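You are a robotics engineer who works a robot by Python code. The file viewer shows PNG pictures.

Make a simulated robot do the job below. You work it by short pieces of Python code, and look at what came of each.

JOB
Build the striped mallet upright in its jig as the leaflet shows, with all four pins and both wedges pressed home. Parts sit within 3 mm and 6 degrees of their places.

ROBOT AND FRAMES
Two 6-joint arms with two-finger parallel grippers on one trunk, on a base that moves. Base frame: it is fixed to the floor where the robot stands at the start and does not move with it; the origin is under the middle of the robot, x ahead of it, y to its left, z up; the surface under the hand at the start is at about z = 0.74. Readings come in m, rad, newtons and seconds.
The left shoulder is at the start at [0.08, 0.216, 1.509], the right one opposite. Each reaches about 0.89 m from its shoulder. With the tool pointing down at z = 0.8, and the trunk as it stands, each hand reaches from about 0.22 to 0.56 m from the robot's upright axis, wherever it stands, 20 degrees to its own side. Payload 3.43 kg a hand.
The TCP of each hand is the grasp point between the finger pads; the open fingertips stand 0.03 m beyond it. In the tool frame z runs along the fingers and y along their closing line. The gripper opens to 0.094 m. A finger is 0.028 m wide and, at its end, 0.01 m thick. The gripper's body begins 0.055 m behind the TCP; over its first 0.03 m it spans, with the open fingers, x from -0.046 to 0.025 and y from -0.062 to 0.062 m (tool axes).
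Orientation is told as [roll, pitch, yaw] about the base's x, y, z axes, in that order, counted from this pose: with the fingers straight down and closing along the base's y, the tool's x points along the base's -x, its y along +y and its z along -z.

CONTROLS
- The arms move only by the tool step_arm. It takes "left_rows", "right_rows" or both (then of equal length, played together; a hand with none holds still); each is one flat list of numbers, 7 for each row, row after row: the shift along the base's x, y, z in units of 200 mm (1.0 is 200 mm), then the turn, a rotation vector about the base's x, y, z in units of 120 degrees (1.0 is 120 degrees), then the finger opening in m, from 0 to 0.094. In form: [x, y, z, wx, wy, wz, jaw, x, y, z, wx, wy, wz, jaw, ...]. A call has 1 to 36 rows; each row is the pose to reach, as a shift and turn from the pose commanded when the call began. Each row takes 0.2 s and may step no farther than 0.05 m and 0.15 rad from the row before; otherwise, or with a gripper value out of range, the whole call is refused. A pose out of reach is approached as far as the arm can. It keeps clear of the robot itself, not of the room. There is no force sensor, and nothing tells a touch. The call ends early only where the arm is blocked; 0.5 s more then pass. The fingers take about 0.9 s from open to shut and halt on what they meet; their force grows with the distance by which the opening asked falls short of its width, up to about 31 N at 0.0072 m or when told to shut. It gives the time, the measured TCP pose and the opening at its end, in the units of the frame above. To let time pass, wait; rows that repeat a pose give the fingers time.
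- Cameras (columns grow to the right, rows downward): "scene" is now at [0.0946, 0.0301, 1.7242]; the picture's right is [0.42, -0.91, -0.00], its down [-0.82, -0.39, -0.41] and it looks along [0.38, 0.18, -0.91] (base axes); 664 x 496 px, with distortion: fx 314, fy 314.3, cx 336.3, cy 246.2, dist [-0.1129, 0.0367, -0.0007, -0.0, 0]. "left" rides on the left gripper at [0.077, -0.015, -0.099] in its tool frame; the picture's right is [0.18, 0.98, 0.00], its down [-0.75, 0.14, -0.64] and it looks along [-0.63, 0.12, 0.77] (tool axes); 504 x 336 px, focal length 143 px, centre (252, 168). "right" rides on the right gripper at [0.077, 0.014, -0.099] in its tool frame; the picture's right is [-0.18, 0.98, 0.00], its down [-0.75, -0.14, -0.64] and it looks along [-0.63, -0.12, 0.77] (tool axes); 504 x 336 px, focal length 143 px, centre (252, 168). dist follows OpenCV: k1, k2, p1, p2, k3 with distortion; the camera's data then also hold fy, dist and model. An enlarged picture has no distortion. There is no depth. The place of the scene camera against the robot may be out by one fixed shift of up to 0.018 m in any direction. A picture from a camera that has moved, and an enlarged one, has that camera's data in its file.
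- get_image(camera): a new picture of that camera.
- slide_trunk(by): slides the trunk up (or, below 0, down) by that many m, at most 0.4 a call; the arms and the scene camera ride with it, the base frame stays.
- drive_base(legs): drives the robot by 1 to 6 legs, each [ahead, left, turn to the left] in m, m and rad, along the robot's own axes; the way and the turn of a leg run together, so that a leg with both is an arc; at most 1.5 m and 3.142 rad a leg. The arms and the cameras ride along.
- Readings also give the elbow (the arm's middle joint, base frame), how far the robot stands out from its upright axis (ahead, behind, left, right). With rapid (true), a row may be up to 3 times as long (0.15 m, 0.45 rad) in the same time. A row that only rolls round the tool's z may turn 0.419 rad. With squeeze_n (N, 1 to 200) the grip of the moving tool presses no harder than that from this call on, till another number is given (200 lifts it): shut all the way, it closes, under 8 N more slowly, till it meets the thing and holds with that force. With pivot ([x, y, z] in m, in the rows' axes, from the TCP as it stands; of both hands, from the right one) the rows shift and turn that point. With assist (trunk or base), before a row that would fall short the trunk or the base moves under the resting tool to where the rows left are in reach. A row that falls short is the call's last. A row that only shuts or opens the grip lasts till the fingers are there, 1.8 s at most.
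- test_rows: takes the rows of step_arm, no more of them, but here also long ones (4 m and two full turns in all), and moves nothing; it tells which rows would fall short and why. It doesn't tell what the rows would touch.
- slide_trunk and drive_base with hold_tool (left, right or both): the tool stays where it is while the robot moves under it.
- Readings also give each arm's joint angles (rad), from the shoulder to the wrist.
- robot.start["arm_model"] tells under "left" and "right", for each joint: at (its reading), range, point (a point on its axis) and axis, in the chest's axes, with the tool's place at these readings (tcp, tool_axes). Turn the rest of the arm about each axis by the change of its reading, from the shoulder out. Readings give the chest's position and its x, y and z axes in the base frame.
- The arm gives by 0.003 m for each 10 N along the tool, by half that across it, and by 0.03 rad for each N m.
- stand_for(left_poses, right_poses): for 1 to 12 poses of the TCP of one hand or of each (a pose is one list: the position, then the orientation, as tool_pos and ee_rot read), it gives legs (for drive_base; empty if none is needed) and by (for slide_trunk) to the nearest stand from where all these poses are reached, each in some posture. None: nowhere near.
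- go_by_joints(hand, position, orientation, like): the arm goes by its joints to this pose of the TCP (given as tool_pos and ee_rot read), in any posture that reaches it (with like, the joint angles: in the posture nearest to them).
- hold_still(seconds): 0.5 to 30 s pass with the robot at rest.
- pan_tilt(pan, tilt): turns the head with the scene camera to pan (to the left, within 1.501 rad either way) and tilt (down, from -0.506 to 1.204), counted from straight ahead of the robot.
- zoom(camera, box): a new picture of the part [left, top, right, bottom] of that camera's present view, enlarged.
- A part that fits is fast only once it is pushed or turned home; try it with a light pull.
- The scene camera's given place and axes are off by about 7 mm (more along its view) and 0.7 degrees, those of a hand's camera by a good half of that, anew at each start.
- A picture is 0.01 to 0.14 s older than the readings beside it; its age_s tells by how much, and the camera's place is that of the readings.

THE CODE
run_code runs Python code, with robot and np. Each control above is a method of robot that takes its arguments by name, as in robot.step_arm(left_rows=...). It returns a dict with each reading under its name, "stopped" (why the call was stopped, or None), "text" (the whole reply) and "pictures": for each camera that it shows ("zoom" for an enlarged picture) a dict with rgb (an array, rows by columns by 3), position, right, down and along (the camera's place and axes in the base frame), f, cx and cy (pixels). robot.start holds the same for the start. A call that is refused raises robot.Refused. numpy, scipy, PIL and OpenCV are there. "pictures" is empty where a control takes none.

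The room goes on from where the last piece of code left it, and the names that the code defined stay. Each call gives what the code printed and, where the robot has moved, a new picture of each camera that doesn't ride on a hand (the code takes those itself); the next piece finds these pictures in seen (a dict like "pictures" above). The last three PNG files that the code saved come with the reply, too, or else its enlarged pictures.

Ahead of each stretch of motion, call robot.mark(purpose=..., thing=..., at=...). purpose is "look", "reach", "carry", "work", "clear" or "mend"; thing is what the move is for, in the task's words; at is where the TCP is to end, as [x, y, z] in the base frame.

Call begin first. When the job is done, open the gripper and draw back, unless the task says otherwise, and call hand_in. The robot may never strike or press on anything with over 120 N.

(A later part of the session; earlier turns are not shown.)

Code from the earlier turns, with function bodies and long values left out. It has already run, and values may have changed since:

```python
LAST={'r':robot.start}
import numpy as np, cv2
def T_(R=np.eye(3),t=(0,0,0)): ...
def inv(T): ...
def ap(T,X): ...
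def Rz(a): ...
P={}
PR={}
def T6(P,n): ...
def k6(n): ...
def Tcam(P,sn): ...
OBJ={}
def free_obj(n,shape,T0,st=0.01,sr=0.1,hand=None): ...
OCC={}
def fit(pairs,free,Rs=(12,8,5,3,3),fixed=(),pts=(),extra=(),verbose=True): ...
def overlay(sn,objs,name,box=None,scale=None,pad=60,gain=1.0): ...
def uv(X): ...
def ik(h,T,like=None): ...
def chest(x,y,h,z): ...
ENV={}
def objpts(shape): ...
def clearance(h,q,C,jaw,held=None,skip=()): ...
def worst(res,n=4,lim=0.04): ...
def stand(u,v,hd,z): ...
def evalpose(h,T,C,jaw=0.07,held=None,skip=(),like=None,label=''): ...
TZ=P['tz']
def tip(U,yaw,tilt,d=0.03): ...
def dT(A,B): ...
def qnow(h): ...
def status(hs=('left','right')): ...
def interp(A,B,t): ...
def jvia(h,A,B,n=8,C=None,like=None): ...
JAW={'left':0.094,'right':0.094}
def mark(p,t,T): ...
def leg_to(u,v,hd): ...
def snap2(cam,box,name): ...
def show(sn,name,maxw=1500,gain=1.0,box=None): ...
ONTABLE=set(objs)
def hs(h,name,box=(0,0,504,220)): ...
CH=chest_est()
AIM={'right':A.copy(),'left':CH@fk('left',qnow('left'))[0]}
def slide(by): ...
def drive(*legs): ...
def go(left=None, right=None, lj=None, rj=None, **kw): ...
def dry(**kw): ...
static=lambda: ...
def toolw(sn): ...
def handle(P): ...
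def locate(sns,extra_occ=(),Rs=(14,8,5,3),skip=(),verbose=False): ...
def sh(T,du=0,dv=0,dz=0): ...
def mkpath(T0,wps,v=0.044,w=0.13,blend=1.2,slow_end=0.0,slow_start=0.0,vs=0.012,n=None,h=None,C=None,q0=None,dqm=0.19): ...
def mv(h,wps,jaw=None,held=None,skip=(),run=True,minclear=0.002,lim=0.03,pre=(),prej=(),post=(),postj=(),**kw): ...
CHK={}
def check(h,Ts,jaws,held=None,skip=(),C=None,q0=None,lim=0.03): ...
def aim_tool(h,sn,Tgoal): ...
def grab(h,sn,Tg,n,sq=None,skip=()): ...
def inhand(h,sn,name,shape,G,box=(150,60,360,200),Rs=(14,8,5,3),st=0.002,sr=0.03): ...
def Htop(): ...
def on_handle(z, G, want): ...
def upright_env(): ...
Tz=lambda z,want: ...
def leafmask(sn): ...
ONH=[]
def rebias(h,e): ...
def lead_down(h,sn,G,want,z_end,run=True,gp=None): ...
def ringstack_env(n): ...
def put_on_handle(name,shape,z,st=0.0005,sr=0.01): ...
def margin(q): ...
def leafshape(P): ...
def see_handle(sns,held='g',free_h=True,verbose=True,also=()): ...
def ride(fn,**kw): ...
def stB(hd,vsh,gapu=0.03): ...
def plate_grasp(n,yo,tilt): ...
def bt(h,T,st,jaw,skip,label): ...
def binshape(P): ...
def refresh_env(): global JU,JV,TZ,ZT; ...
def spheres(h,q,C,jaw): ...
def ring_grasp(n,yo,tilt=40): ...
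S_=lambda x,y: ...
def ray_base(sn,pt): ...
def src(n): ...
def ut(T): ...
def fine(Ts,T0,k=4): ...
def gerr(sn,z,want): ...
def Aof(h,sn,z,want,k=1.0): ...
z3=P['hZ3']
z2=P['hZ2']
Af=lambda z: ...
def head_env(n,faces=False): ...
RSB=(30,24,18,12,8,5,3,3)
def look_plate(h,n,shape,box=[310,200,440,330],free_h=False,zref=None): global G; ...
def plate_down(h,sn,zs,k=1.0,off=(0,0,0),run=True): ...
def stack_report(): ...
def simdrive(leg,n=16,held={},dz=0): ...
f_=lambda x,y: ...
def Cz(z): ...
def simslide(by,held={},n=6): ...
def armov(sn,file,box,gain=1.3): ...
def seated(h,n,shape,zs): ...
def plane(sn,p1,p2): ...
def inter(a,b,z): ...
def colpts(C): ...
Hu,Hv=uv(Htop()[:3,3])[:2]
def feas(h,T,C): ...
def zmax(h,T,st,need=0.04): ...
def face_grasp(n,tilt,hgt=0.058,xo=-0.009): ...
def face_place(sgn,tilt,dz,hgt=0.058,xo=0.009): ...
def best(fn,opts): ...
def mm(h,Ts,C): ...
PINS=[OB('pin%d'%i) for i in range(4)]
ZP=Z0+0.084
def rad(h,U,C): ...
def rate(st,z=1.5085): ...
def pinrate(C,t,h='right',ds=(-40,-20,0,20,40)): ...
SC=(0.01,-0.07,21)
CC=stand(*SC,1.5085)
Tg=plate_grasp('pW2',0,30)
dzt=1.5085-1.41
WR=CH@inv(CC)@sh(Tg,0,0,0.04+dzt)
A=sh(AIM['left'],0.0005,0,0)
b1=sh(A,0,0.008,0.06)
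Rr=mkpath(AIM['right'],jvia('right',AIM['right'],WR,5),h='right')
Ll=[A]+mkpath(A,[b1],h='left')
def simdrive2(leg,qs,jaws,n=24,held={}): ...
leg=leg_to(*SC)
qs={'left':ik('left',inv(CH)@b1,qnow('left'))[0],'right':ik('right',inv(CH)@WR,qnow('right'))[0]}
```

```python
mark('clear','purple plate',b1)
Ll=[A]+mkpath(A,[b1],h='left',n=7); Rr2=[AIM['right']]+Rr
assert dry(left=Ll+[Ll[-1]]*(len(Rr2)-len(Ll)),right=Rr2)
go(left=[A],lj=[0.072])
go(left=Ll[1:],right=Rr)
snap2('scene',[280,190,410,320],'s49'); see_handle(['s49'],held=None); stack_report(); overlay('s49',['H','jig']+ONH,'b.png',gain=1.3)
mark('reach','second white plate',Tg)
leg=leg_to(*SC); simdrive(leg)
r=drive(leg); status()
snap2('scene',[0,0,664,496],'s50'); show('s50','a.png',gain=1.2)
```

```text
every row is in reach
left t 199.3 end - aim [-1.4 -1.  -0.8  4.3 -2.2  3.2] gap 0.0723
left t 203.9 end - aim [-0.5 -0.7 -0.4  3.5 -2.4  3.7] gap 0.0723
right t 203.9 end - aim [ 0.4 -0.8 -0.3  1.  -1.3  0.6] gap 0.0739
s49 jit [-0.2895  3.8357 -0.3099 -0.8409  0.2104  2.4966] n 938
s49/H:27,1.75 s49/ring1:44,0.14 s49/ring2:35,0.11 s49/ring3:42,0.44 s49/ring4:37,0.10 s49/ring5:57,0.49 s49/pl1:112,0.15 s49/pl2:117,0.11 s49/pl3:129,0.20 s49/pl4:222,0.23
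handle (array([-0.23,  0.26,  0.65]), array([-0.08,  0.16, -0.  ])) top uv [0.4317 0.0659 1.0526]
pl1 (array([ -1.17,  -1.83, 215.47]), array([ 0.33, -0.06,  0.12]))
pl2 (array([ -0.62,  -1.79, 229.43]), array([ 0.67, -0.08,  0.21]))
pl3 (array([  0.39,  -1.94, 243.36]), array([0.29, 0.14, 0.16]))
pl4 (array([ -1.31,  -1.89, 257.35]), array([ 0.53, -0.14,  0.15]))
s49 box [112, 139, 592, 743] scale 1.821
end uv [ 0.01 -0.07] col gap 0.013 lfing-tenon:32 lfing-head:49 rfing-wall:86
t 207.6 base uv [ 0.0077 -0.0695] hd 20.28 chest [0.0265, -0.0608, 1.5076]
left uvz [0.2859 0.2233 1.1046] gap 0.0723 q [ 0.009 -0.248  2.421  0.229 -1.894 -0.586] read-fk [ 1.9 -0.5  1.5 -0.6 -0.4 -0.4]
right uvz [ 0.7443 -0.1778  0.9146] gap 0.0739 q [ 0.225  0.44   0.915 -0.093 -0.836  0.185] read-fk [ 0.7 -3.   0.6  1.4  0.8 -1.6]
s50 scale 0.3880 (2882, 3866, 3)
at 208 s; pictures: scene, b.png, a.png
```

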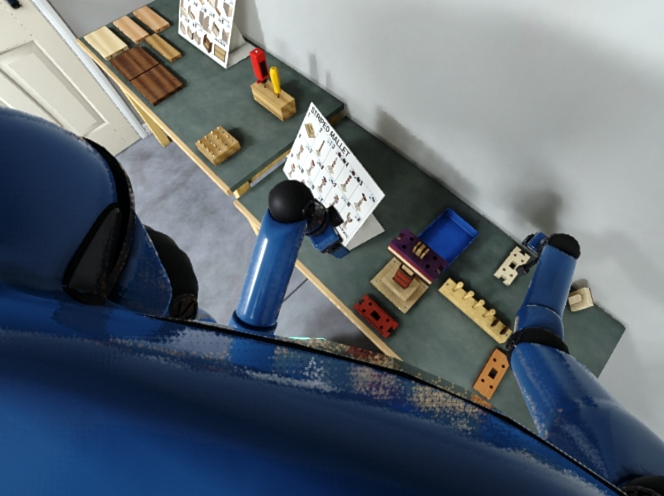

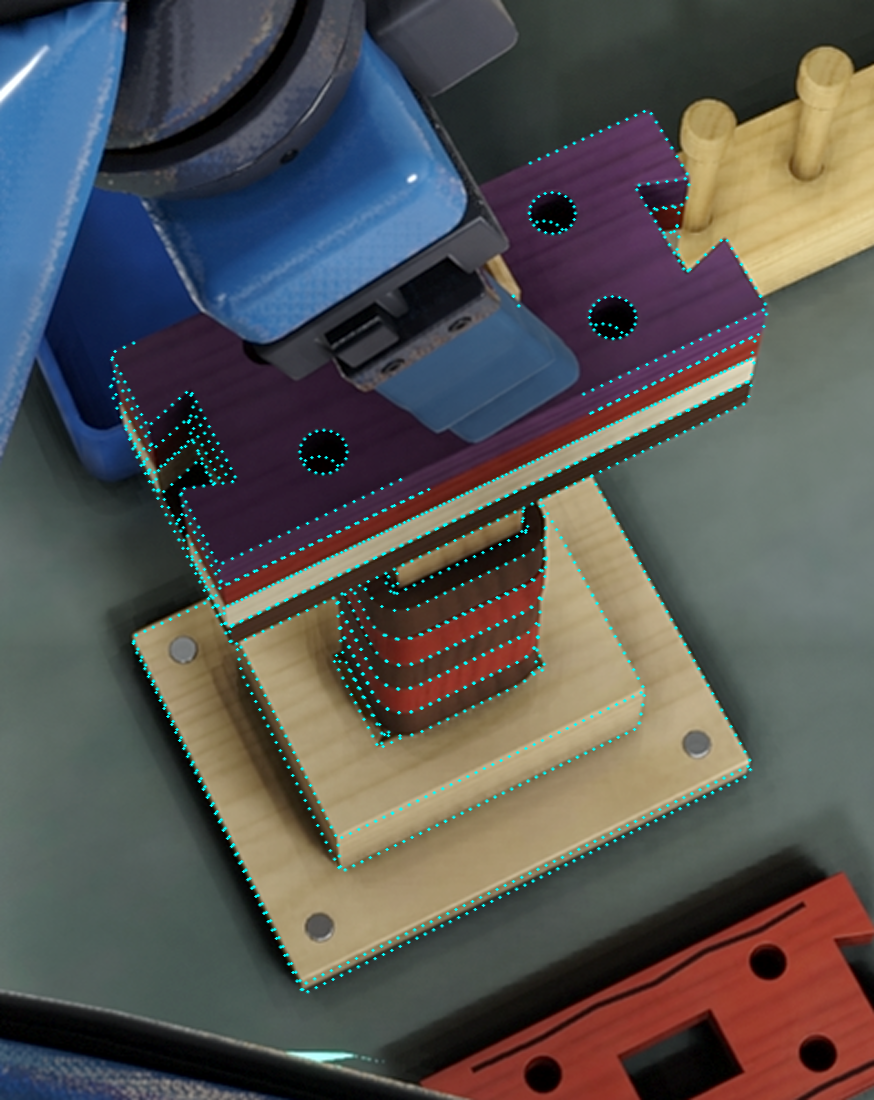

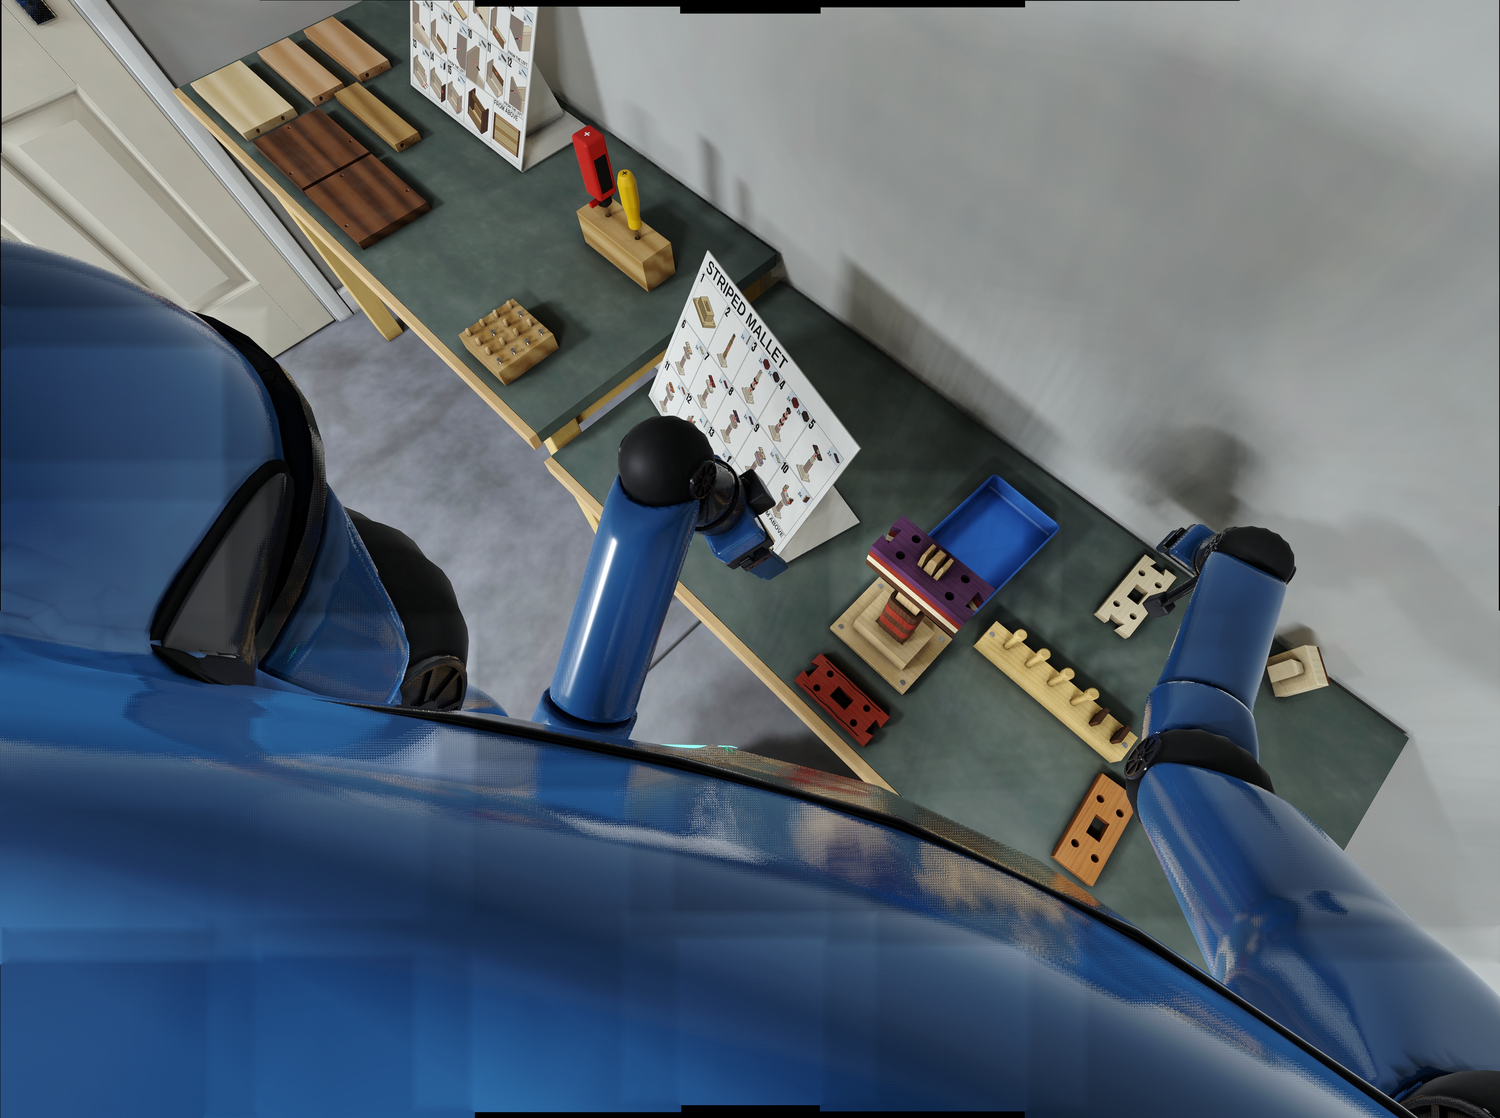

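```python
s=open('vis.py').read() if 'def free_obj' in open('vis.py').read() else open('vis2.py').read()
i=s.find('def free_obj'); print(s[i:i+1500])
i=s.find('def par6'); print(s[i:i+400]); print([PR[k] for k in k6('H')])
```

```text
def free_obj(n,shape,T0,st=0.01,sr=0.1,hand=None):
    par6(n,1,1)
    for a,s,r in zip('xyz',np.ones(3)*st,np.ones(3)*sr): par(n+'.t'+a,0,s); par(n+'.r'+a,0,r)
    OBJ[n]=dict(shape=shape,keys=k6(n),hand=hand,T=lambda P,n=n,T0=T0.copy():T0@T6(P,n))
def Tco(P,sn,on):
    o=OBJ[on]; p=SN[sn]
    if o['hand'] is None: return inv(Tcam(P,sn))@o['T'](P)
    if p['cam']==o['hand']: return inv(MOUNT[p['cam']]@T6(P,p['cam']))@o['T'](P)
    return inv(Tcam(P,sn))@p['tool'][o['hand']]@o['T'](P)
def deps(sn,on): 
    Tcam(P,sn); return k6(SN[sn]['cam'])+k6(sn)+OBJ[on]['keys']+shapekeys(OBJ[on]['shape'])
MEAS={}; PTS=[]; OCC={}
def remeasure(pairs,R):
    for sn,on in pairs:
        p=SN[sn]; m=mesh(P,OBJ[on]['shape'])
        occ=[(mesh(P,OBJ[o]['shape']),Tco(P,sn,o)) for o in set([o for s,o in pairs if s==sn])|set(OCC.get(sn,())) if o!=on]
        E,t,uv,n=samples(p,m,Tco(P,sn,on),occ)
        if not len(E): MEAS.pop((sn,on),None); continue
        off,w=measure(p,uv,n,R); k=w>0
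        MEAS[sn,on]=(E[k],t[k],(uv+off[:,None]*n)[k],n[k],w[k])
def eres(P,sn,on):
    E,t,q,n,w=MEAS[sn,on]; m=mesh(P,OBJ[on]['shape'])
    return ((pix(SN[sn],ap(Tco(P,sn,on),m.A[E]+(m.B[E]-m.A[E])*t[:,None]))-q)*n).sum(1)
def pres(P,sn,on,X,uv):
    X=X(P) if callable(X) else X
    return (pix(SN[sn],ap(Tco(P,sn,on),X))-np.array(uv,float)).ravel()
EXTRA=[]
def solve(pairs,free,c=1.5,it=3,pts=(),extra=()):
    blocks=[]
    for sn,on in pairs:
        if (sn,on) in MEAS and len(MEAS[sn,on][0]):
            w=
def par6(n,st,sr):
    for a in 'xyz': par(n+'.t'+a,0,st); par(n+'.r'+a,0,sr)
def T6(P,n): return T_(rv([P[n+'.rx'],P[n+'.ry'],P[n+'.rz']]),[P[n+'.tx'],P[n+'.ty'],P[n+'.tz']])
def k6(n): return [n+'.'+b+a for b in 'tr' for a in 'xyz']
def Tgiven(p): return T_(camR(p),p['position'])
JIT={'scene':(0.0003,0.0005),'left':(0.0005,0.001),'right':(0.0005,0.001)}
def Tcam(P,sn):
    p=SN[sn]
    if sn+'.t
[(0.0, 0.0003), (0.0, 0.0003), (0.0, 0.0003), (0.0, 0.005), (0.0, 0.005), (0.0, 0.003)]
at 208 s; pictures: none, as the robot has not moved
```

```python
def tie(n,shape,Trel,st,sr):
    for a,s_,r_ in zip('xyz',np.ones(3)*st,np.ones(3)*sr):
        for k,sg in((n+'.t'+a,s_),(n+'.r'+a,r_)): P[k]=0.0; PR[k]=(0.0,sg)
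    OBJ[n]=dict(shape=shape,keys=k6(n)+k6('H'),hand=None,T=lambda P,n=n,Tr=Trel.copy():OBJ['H']['T'](P)@Tr@T6(P,n))
    if n not in ONH: ONH.append(n)
Tz0=lambda z:T_(np.eye(3),[0,0,z])
for k in k6('H'): P[k]=0.0
for i in range(5): tie('ring%d'%(i+1),'ring',Tz0(0.0418+0.022*i),[0.0004,0.0004,0.0004],[0.003,0.003,0.02])
for i,s_ in enumerate(['plate','dplate','dplate','dplate']): tie('pl%d'%(i+1),s_,Tz0(z2+0.0002+0.014*i),[0.0003,0.0003,0.0002],[0.002,0.002,0.008])
JB=[350,205,480,335]
snap2('scene',JB,'s51'); hs('left','l51',box=(0,0,504,220))
see_handle(['s51','l51'],held=None); see_handle(['s51','l51'],held=None); stack_report()
overlay('s51',['H','jig']+ONH,'a.png',gain=1.3); overlay('l51',['H','jig']+ONH,'b.png',gain=1.3)
```

```text
s51 jit [ 0.3467 -3.9209 -2.9288  0.1823 -0.0093 -1.214 ] n 718
l51 jit [-0.3948  0.9458  0.9506  1.9467 -0.4436  1.7223] n 1965
s51/H:117,0.43 s51/ring1:46,0.18 s51/ring2:45,0.18 s51/ring3:25,0.13 s51/ring4:44,0.19 s51/ring5:79,0.50 s51/pl1:97,0.14 s51/pl2:110,0.25 s51/pl3:128,0.11 s51/pl4:315,0.24 l51/H:26,0.87 l51/ring1:50,0.38 l51/ring2:50,0.22 l51/ring3:38,0.32 l51/ring4:48,0.10 l51/ring5:55,0.55 l51/pl1:73,0.37 l51/pl2:78,0.44 l51/pl3:75,0.22 l51/pl4:135,0.30
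handle (array([-0.04,  0.25,  1.38]), array([ 0.21, -0.01,  0.08])) top uv [0.4332 0.0652 1.0533]
s51 jit [ 3.3413 -4.7244  2.2406  0.538   0.1782 -0.0735] n 862
l51 jit [-0.3907  0.9323  0.9838  1.9356 -0.4717  1.7094] n 1969
s51/H:117,0.44 s51/ring1:46,0.17 s51/ring2:46,0.19 s51/ring3:25,0.10 s51/ring4:44,0.21 s51/ring5:79,0.47 s51/pl1:97,0.14 s51/pl2:110,0.26 s51/pl3:128,0.11 s51/pl4:315,0.23 l51/H:25,0.62 l51/ring1:50,0.39 l51/ring2:50,0.21 l51/ring3:38,0.30 l51/ring4:49,0.12 l51/ring5:55,0.58 l51/pl1:75,0.38 l51/pl2:78,0.43 l51/pl3:76,0.22 l51/pl4:134,0.29
handle (array([-0.01,  0.24,  1.41]), array([ 0.21, -0.01,  0.08])) top uv [0.4332 0.0652 1.0533]
pl1 (array([ -0.26,  -0.01, 215.41]), array([0.02, 0.01, 0.12]))
pl2 (array([  0.09,  -0.03, 229.4 ]), array([ 0.04, -0.  ,  0.17]))
pl3 (array([ -0.32,  -0.02, 243.44]), array([-0.  , -0.05,  0.18]))
pl4 (array([ -0.28,   0.04, 257.42]), array([ 0.  , -0.04,  0.09]))
s51 box [58, 78, 645, 707] scale 1.749
l51 box [866, 355, 1515, 1114] scale 1.449
at 208 s; pictures: a.png, b.png
```

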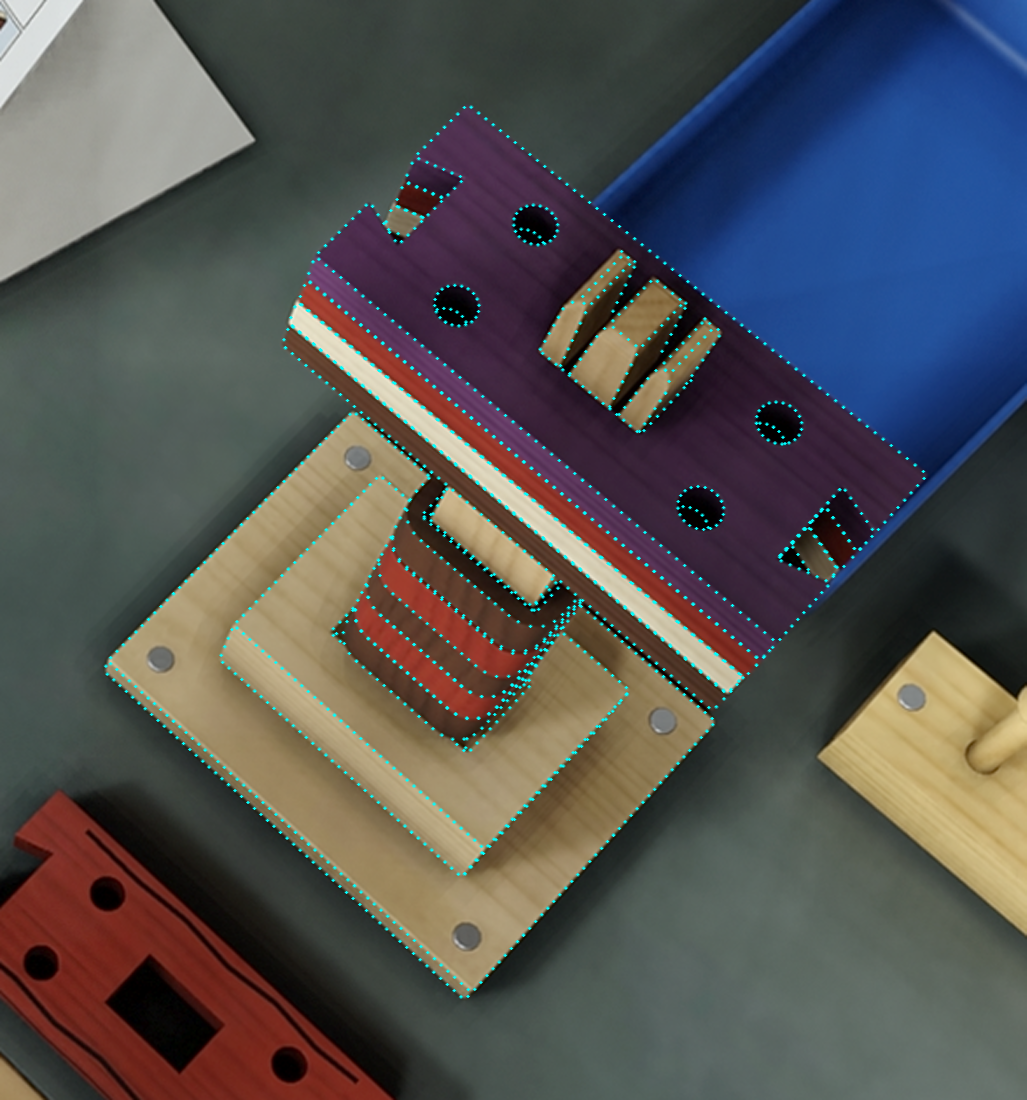

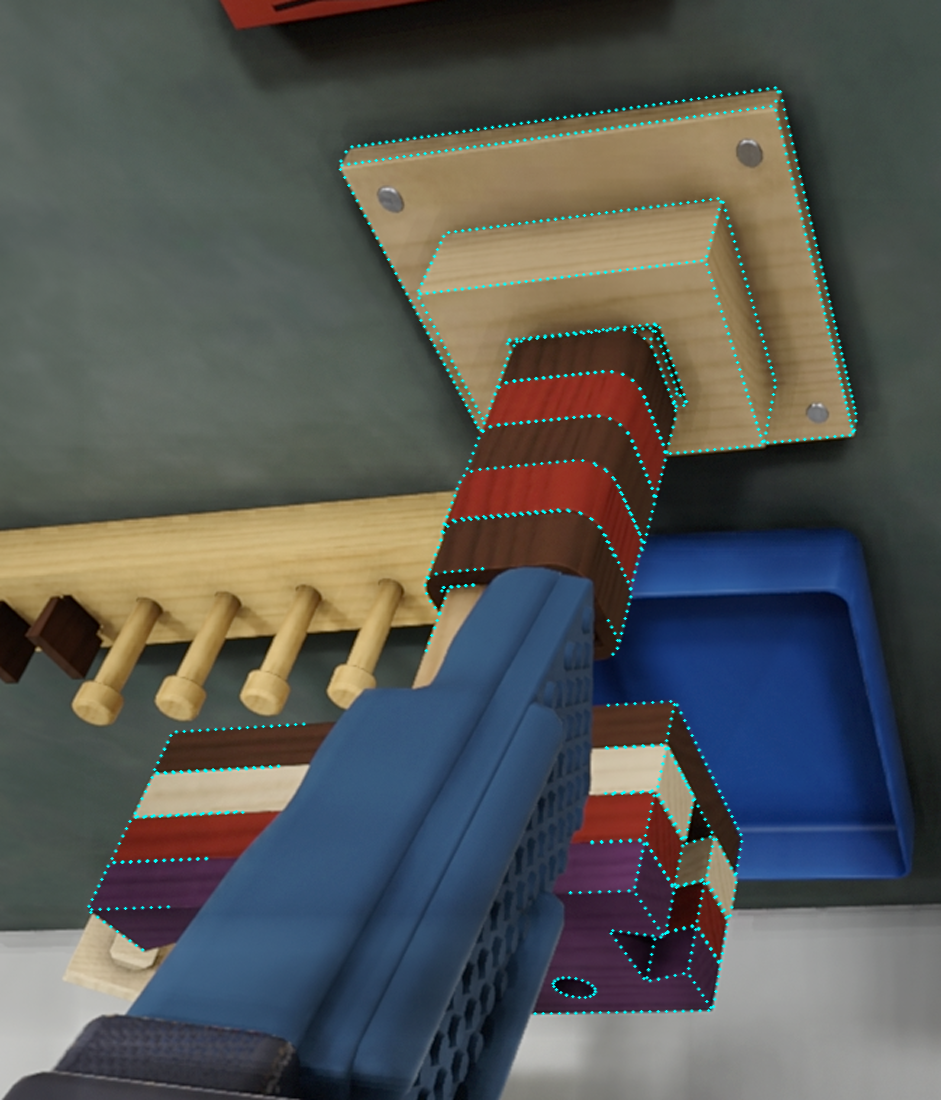

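```python
upright_env(); head_env(4)
for z in(1.41,1.405,1.40): evalpose('right',Tg,Cz(z),0.074,skip=['pW2'],label='%.3f'%z)
by=1.405-CH[2,3]; assert simslide(by)>0.008
slide(by)
hs('right','r52'); locate(['r52'],['H']+ONH); print('tool',uv(dT(toolw('r52'),Tg)[:3]),dT(toolw('r52'),Tg)[3:])
overlay('r52',[o for o in static()],'a.png',gain=1.3)
```

```text
1.410 q [ 0.22  0.56  0.56 -0.12 -0.61  0.22] D 0.674 margin 0.53(j3) fing-table:3
1.405 q [ 0.22  0.54  0.62 -0.11 -0.64  0.21] D 0.670 margin 0.58(j3) fing-table:3
1.400 q [ 0.22  0.53  0.66 -0.11 -0.67  0.2 ] D 0.667 margin 0.63(j3) fing-table:3
slide -0.10260000000000002 rfing-pW2:26 rfing-table:39 rcam-pin2:60 rcam-pin3:65 rcam-pin1:71 rfing-wall:90
r52 jit [-0.17   -0.2132 -0.4527  0.7355  0.4911 -0.2099] n 1114
tool [-3.5922 -5.6486 36.4   ] [ 2.5 -0.1 -8.4]
r52 box [336, 52, 1771, 1308] scale 0.876
at 209 s; pictures: scene, a.png
```

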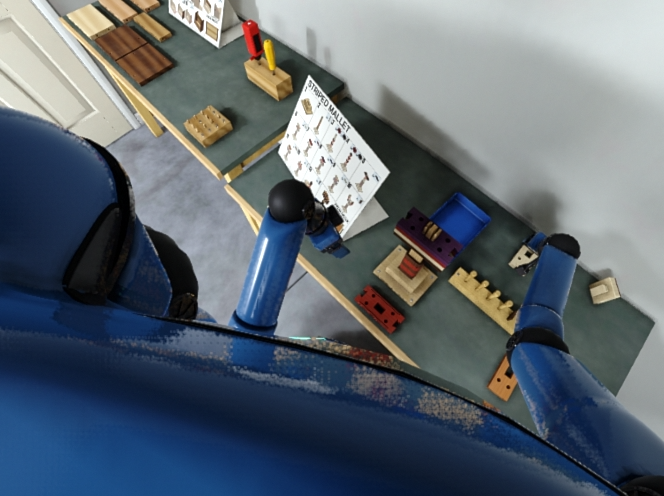

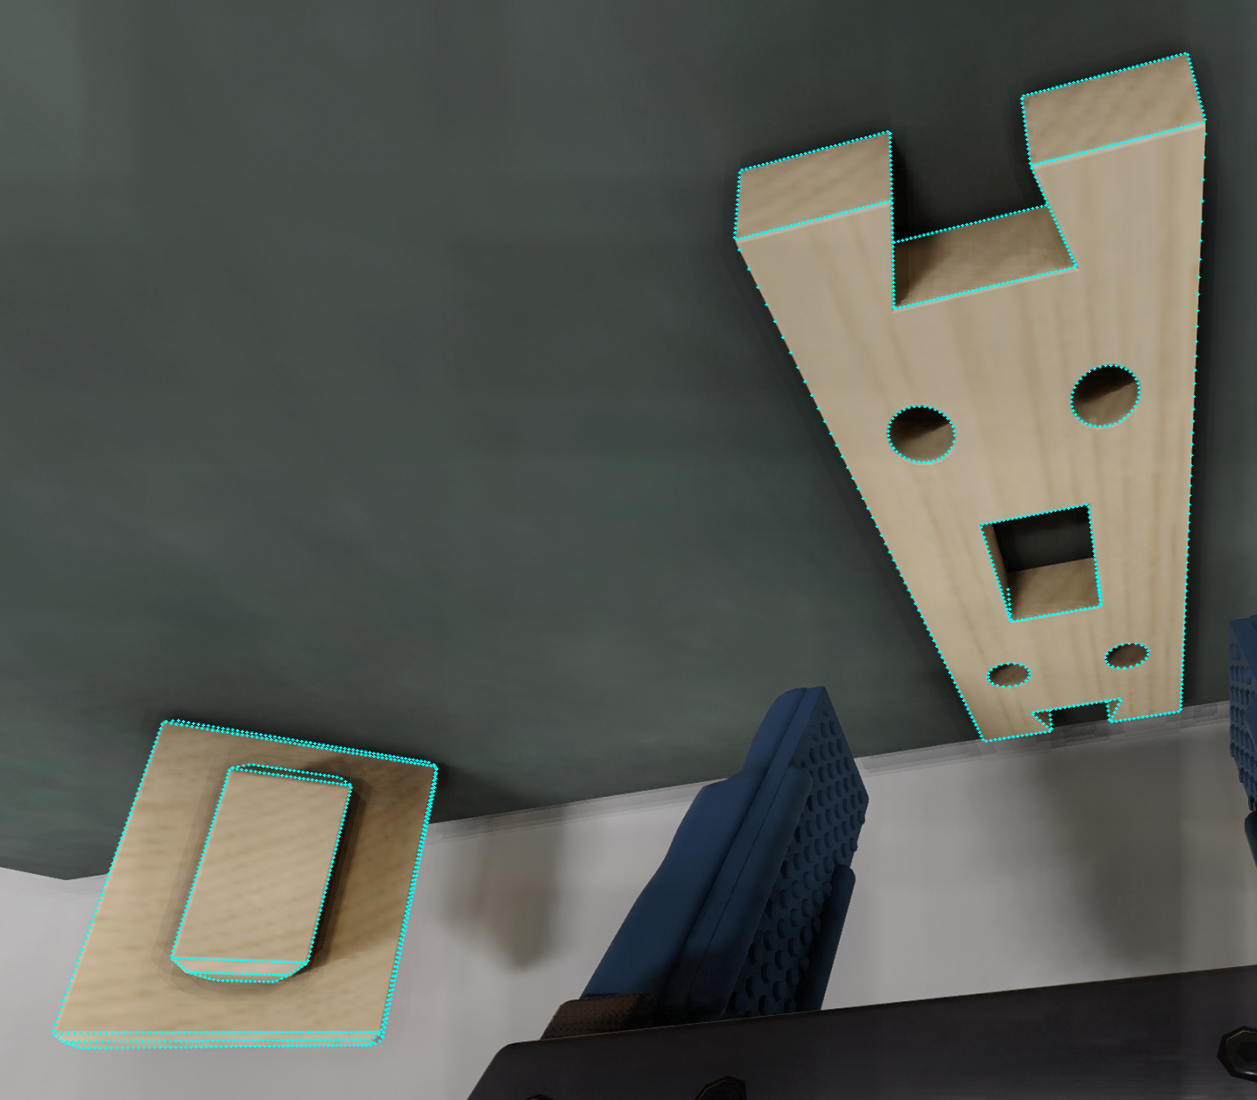

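```python
def grab2(h,sn,Tg,n,sq,k=1.0,skip=(),n_=4,via=None):
    Ag=interp(Tg,aim_tool(h,sn,Tg),k); d=np.linalg.norm(Ag[:3,3]-AIM[h][:3,3])
    mid=Ag.copy(); mid[2,3]+=0.55*(AIM[h][2,3]-Ag[2,3])
    Ts=mkpath(AIM[h],[mid,Ag] if via is None else list(via)+[Ag],h=h,slow_end=0.012,vs=0.009,blend=0.3)
    assert check(h,Ts,[JAW[h]]*30,skip=[n]+list(skip),lim=0.03) and dry(**{h:Ts}) and CHK['min']>0.0008
    go(**{h:Ts+[Ag],h[0]+'j':[JAW[h]]*len(Ts)+[0.0]},squeeze_n=sq)
    ONTABLE.discard(n); ENV.pop(n,None); return inv(Tg)@OBJ[n]['T'](P)
G=grab2('right','r52',Tg,'pW2',25)
G=inhand('right','r53','g','dplate',G,box=(120,20,400,210),Rs=RSB,st=0.004)
overlay('r53',['g'],'a.png',gain=1.2); status()
```

```text
right 4 rows; margin 0.57 j3 @3 dq 0.11 Dmax 0.671 qend [ 0.22  0.55  0.6  -0.12 -0.63  0.22] | fing-table:3@3
every row is in reach
right t 211.8 end - aim [ 0.1 -0.6  1.3  2.   1.4  0.1] gap 0.0569
r53/g:586,0.56
in hand (array([ 0.48, -0.11, -0.64]), array([-0.25, -0.08,  0.05]))
r53 box [301, 135, 1059, 967] scale 1.322
t 211.8 base uv [ 0.0078 -0.0695] hd 20.28 chest [0.0284, -0.0627, 1.4068]
left uvz [0.2867 0.2211 1.0016] gap 0.0723 q [ 0.007 -0.248  2.419  0.227 -1.892 -0.586] read-fk [ 0.5 -1.  -1.9 -0.3 -1.4  1.2]
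right uvz [ 0.749  -0.1735  0.777 ] gap 0.0569 q [ 0.218  0.538  0.623 -0.113 -0.644  0.213] read-fk [ 0.5  0.3  0.2 -0.9  0.9 -1.3]
at 212 s; pictures: scene, a.png
```

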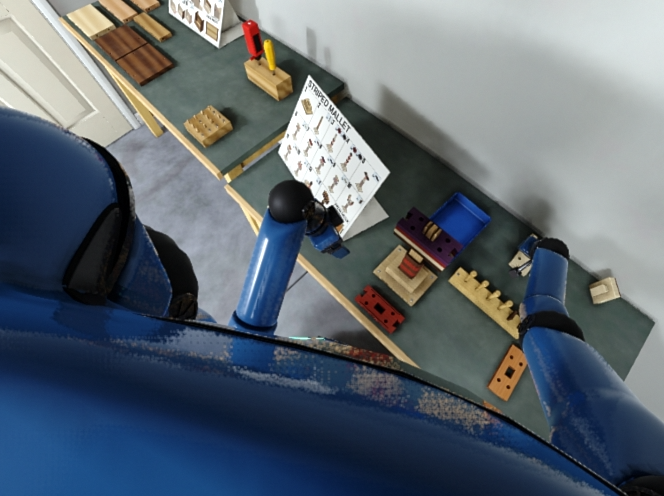

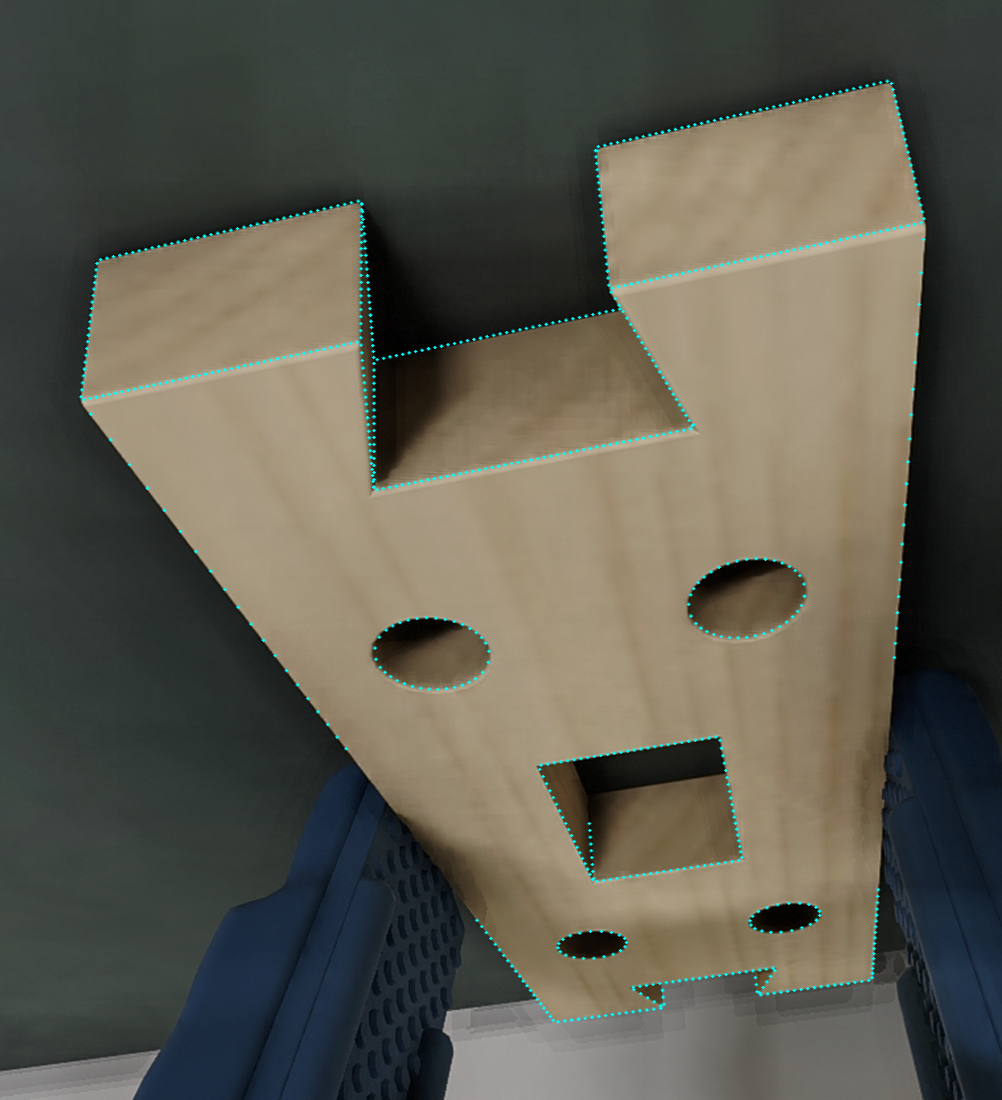

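```python
from scipy.spatial import cKDTree
def armgap(h,Ts,jaw,held=None):
    o='left' if h=='right' else 'right'; so,_=spheres(o,qnow(o),CH,JAW[o] or 0.05); q=qnow(h); m=9
    tr=[(cKDTree(X),r) for X,r in so.values()]
    for T in Ts:
        q=ik(h,inv(CH)@T,q)[0]; sp,Tw=spheres(h,q,CH,jaw)
        if held is not None: sp['held']=(ap(Tw,held),0.0)
        for X,r in sp.values():
            for t,ro in tr: m=min(m,t.query(X)[0].min()-r-ro)
    print('gap to the other arm %.3f'%m); return m
want=[0,1,0]; gp=ap(G,objpts('dplate'))
mark('carry','second white plate',Tz(z2+0.056,want))
slide(1.5085-CH[2,3])
Ta=Tz(z3+0.008,want); A=AIM['right']
wps=[tip([0.66,-0.13,1.0],25,30),tip([0.52,-0.02,1.088],65,30),sh(Ta,0.010,-0.012,0.011),Ta]
Ts,js=mv('right',wps,held=gp,run=False,slow_end=0.012,lim=0.06)
assert check('right',fine(Ts,A),[0.057]*200,gp,lim=0.06) and CHK['min']>0.005 and armgap('right',Ts,0.057,gp)>0.04
go(right=Ts)
look_plate('right',54,'dplate',box=JB)
```

```text
right 17 rows; margin 0.21 j5 @14 dq 0.19 Dmax 0.666 qend [-0.26  0.03  2.07  0.43 -1.77 -0.8 ] | held-tenon:8@16 fing-tenon:22@16 held-wall:36@0 held-head:38@16 fing-head:41@16
every row is in reach
right 68 rows; margin 0.21 j5 @59 dq 0.05 Dmax 0.670 qend [-0.26  0.03  2.07  0.43 -1.77 -0.8 ] | held-tenon:8@67 fing-tenon:21@62 held-wall:34@0 held-head:38@67 fing-head:41@67
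gap to the other arm 0.116
right t 217.5 end - aim [ 0.  -0.2  0.3  1.3  0.3 -1.7] gap 0.0569
r54/g:589,0.50
in hand (array([ 0.07,  0.03, -0.05]), array([ 0.08, -0.02, -0.02]))
r54 jit [ 0.1259  0.4517 -0.7794 -0.2919 -2.8813  2.0858] n 162
s54 jit [ 0.8498 -3.0239  0.53    0.2387 -0.0019 -0.5044] n 605
r54/pl1:5,0.38 r54/pl2:81,0.33 r54/pl3:168,0.68 r54/pl4:310,0.59 s54/H:31,0.89 s54/ring1:28,0.70 s54/ring2:20,1.09 s54/ring3:14,1.61 s54/ring4:32,0.96 s54/ring5:61,1.07 s54/pl1:95,0.41 s54/pl2:96,0.26 s54/pl3:110,0.37 s54/pl4:94,0.38
hand cam (array([ 0.8 , -0.7 ,  8.83]), array([ 0.04,  0.19, -0.27]))
s54/gw:134,0.58
scene [ 0.99 -0.64  8.69] tool-aim [ 0.7879 -0.7932  0.9   ]
r54 box [1022, 0, 1779, 1087] scale 1.012
s54 box [61, 7, 643, 701] scale 1.585
at 217 s; pictures: scene, a.png, b.png
```

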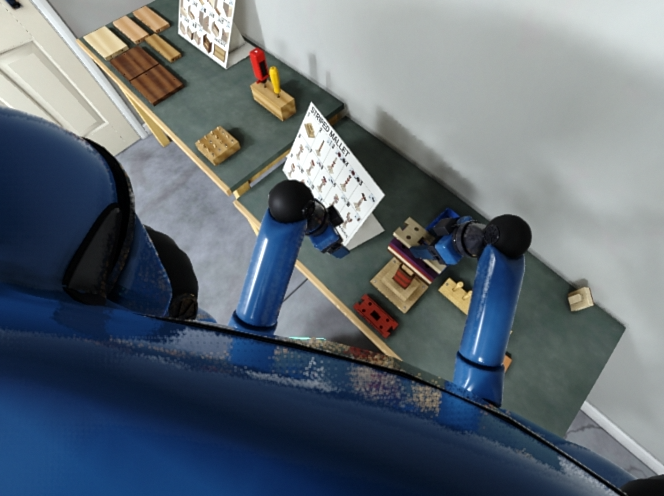

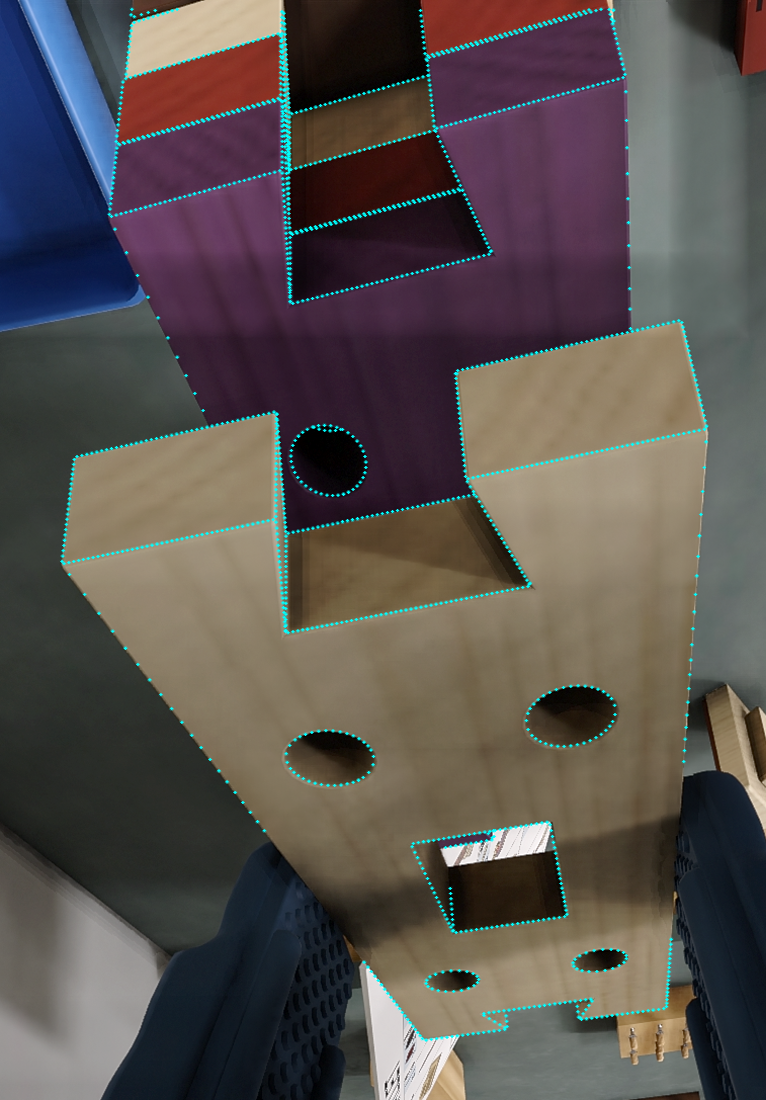

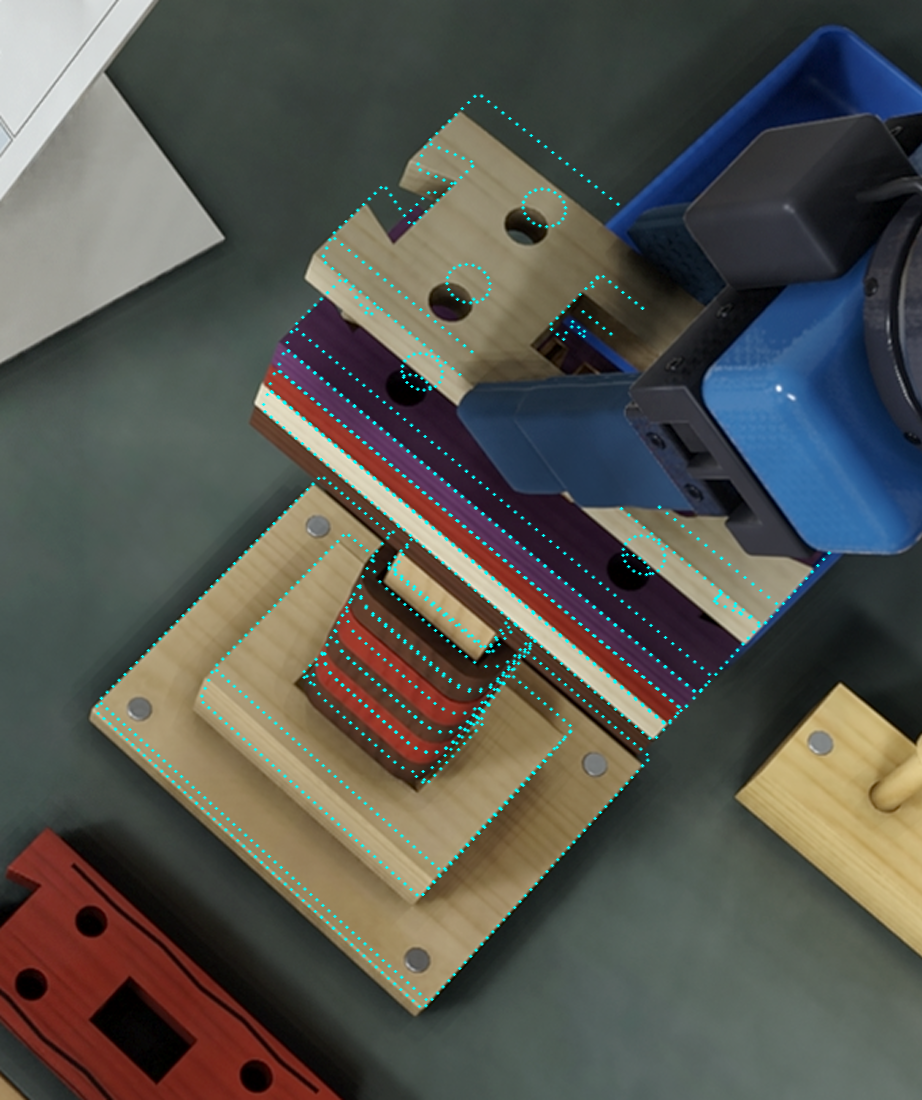

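```python
SREF=np.array([P[k] for k in k6('s51')])
def scene_init(sn):
    Tcam(P,sn)
    for k,v,sg in zip(k6(sn),SREF,[0.0006]*3+[0.001]*3): P[k]=v; PR[k]=(v,sg)
_snap2=snap2 if '_snap2' not in globals() else _snap2
def snap2(cam,box,name):
    p=_snap2(cam,box,name)
    if cam=='scene': scene_init(name)
    return p
scene_init('s54'); a,b='r54','s54'
free_obj('gw','dplate',toolw(a)@G,0.001,0.005)
pa=locate([b],['H','leaf','gw']+ONH); fit([(b,o) for o in['H']+ONH],lambda k:k.split('.')[0]==b,Rs=(8,5,3),fixed=pa)
OCC[b]=['H']+ONH; fit([(b,'gw')],lambda k:k.startswith('gw.'),Rs=(8,5,3)); OCC[b]=['gw','H']+ONH
print('scene',(uv(OBJ['gw']['T'](P)[:3,3]-on_handle(z3,G,want)[:3,3])*1000).round(2))
overlay(b,['gw','H','jig']+ONH,'b.png',gain=1.3)
```

```text
s54 jit [ 4.4513 -5.4005  2.0791 -0.0053 -0.8931  0.4006] n 787
s54/H:28,0.75 s54/ring1:45,0.14 s54/ring2:45,0.22 s54/ring3:25,0.15 s54/ring4:44,0.20 s54/ring5:79,0.44 s54/pl1:96,0.12 s54/pl2:98,0.29 s54/pl3:100,0.09 s54/pl4:166,0.24
s54/gw:203,0.15
scene [ 0.54 -0.68  8.86]
s54 box [57, 18, 640, 706] scale 1.599
at 217 s; pictures: b.png
```

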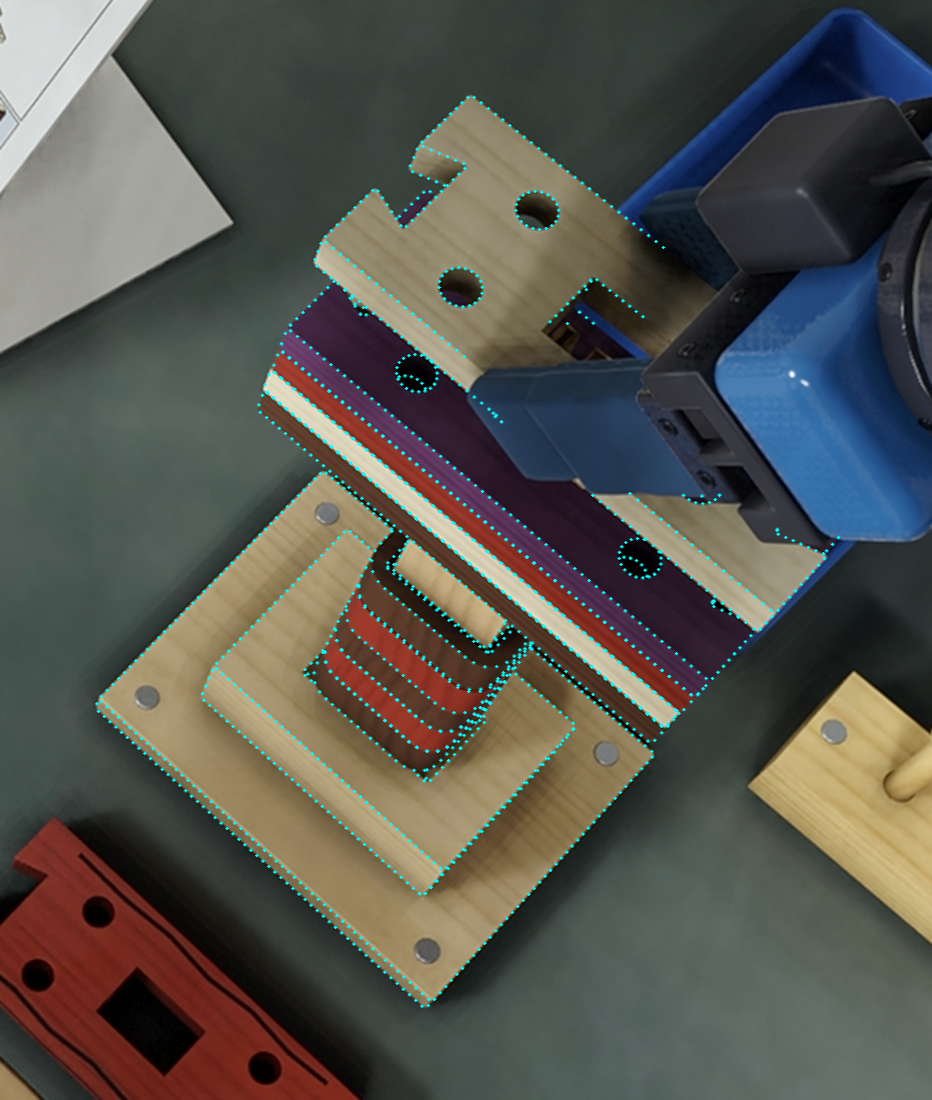

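```python
SREF=np.array([P[k] for k in k6('s54')])
plate_down('right','r54',z2+0.056-0.0002,k=0.9)
seated('right',55,'dplate',z2+0.056)
```

```text
right 8 rows; margin 0.25 j5 @0 dq 0.03 Dmax 0.435 qend [-0.26 -0.01  1.99  0.42 -1.65 -0.85] | fing-tenon:18@7
every row is in reach
right t 219.3 end - aim [-0.2  0.6  2.7  1.1  3.   2.5] gap 0.0569
r55/g:571,0.60
in hand (array([-0.01,  0.  ,  0.01]), array([-0.  , -0.01,  0.01]))
r55 jit [ 0.6308 -0.7387 -0.5755  0.6486 -3.3349  2.4466] n 166
handle (array([-0.01,  0.24,  1.41]), array([ 0.21, -0.01,  0.08])) top uv [0.4332 0.0652 1.0533]
vs seat (array([-0.49,  0.35,  0.76]), array([0.11, 0.25, 0.25]))
tool-aim [ 0.4728 -0.4759  1.7   ]
r55 box [1022, 0, 1779, 1087] scale 1.012
at 219 s; pictures: scene, a.png
```

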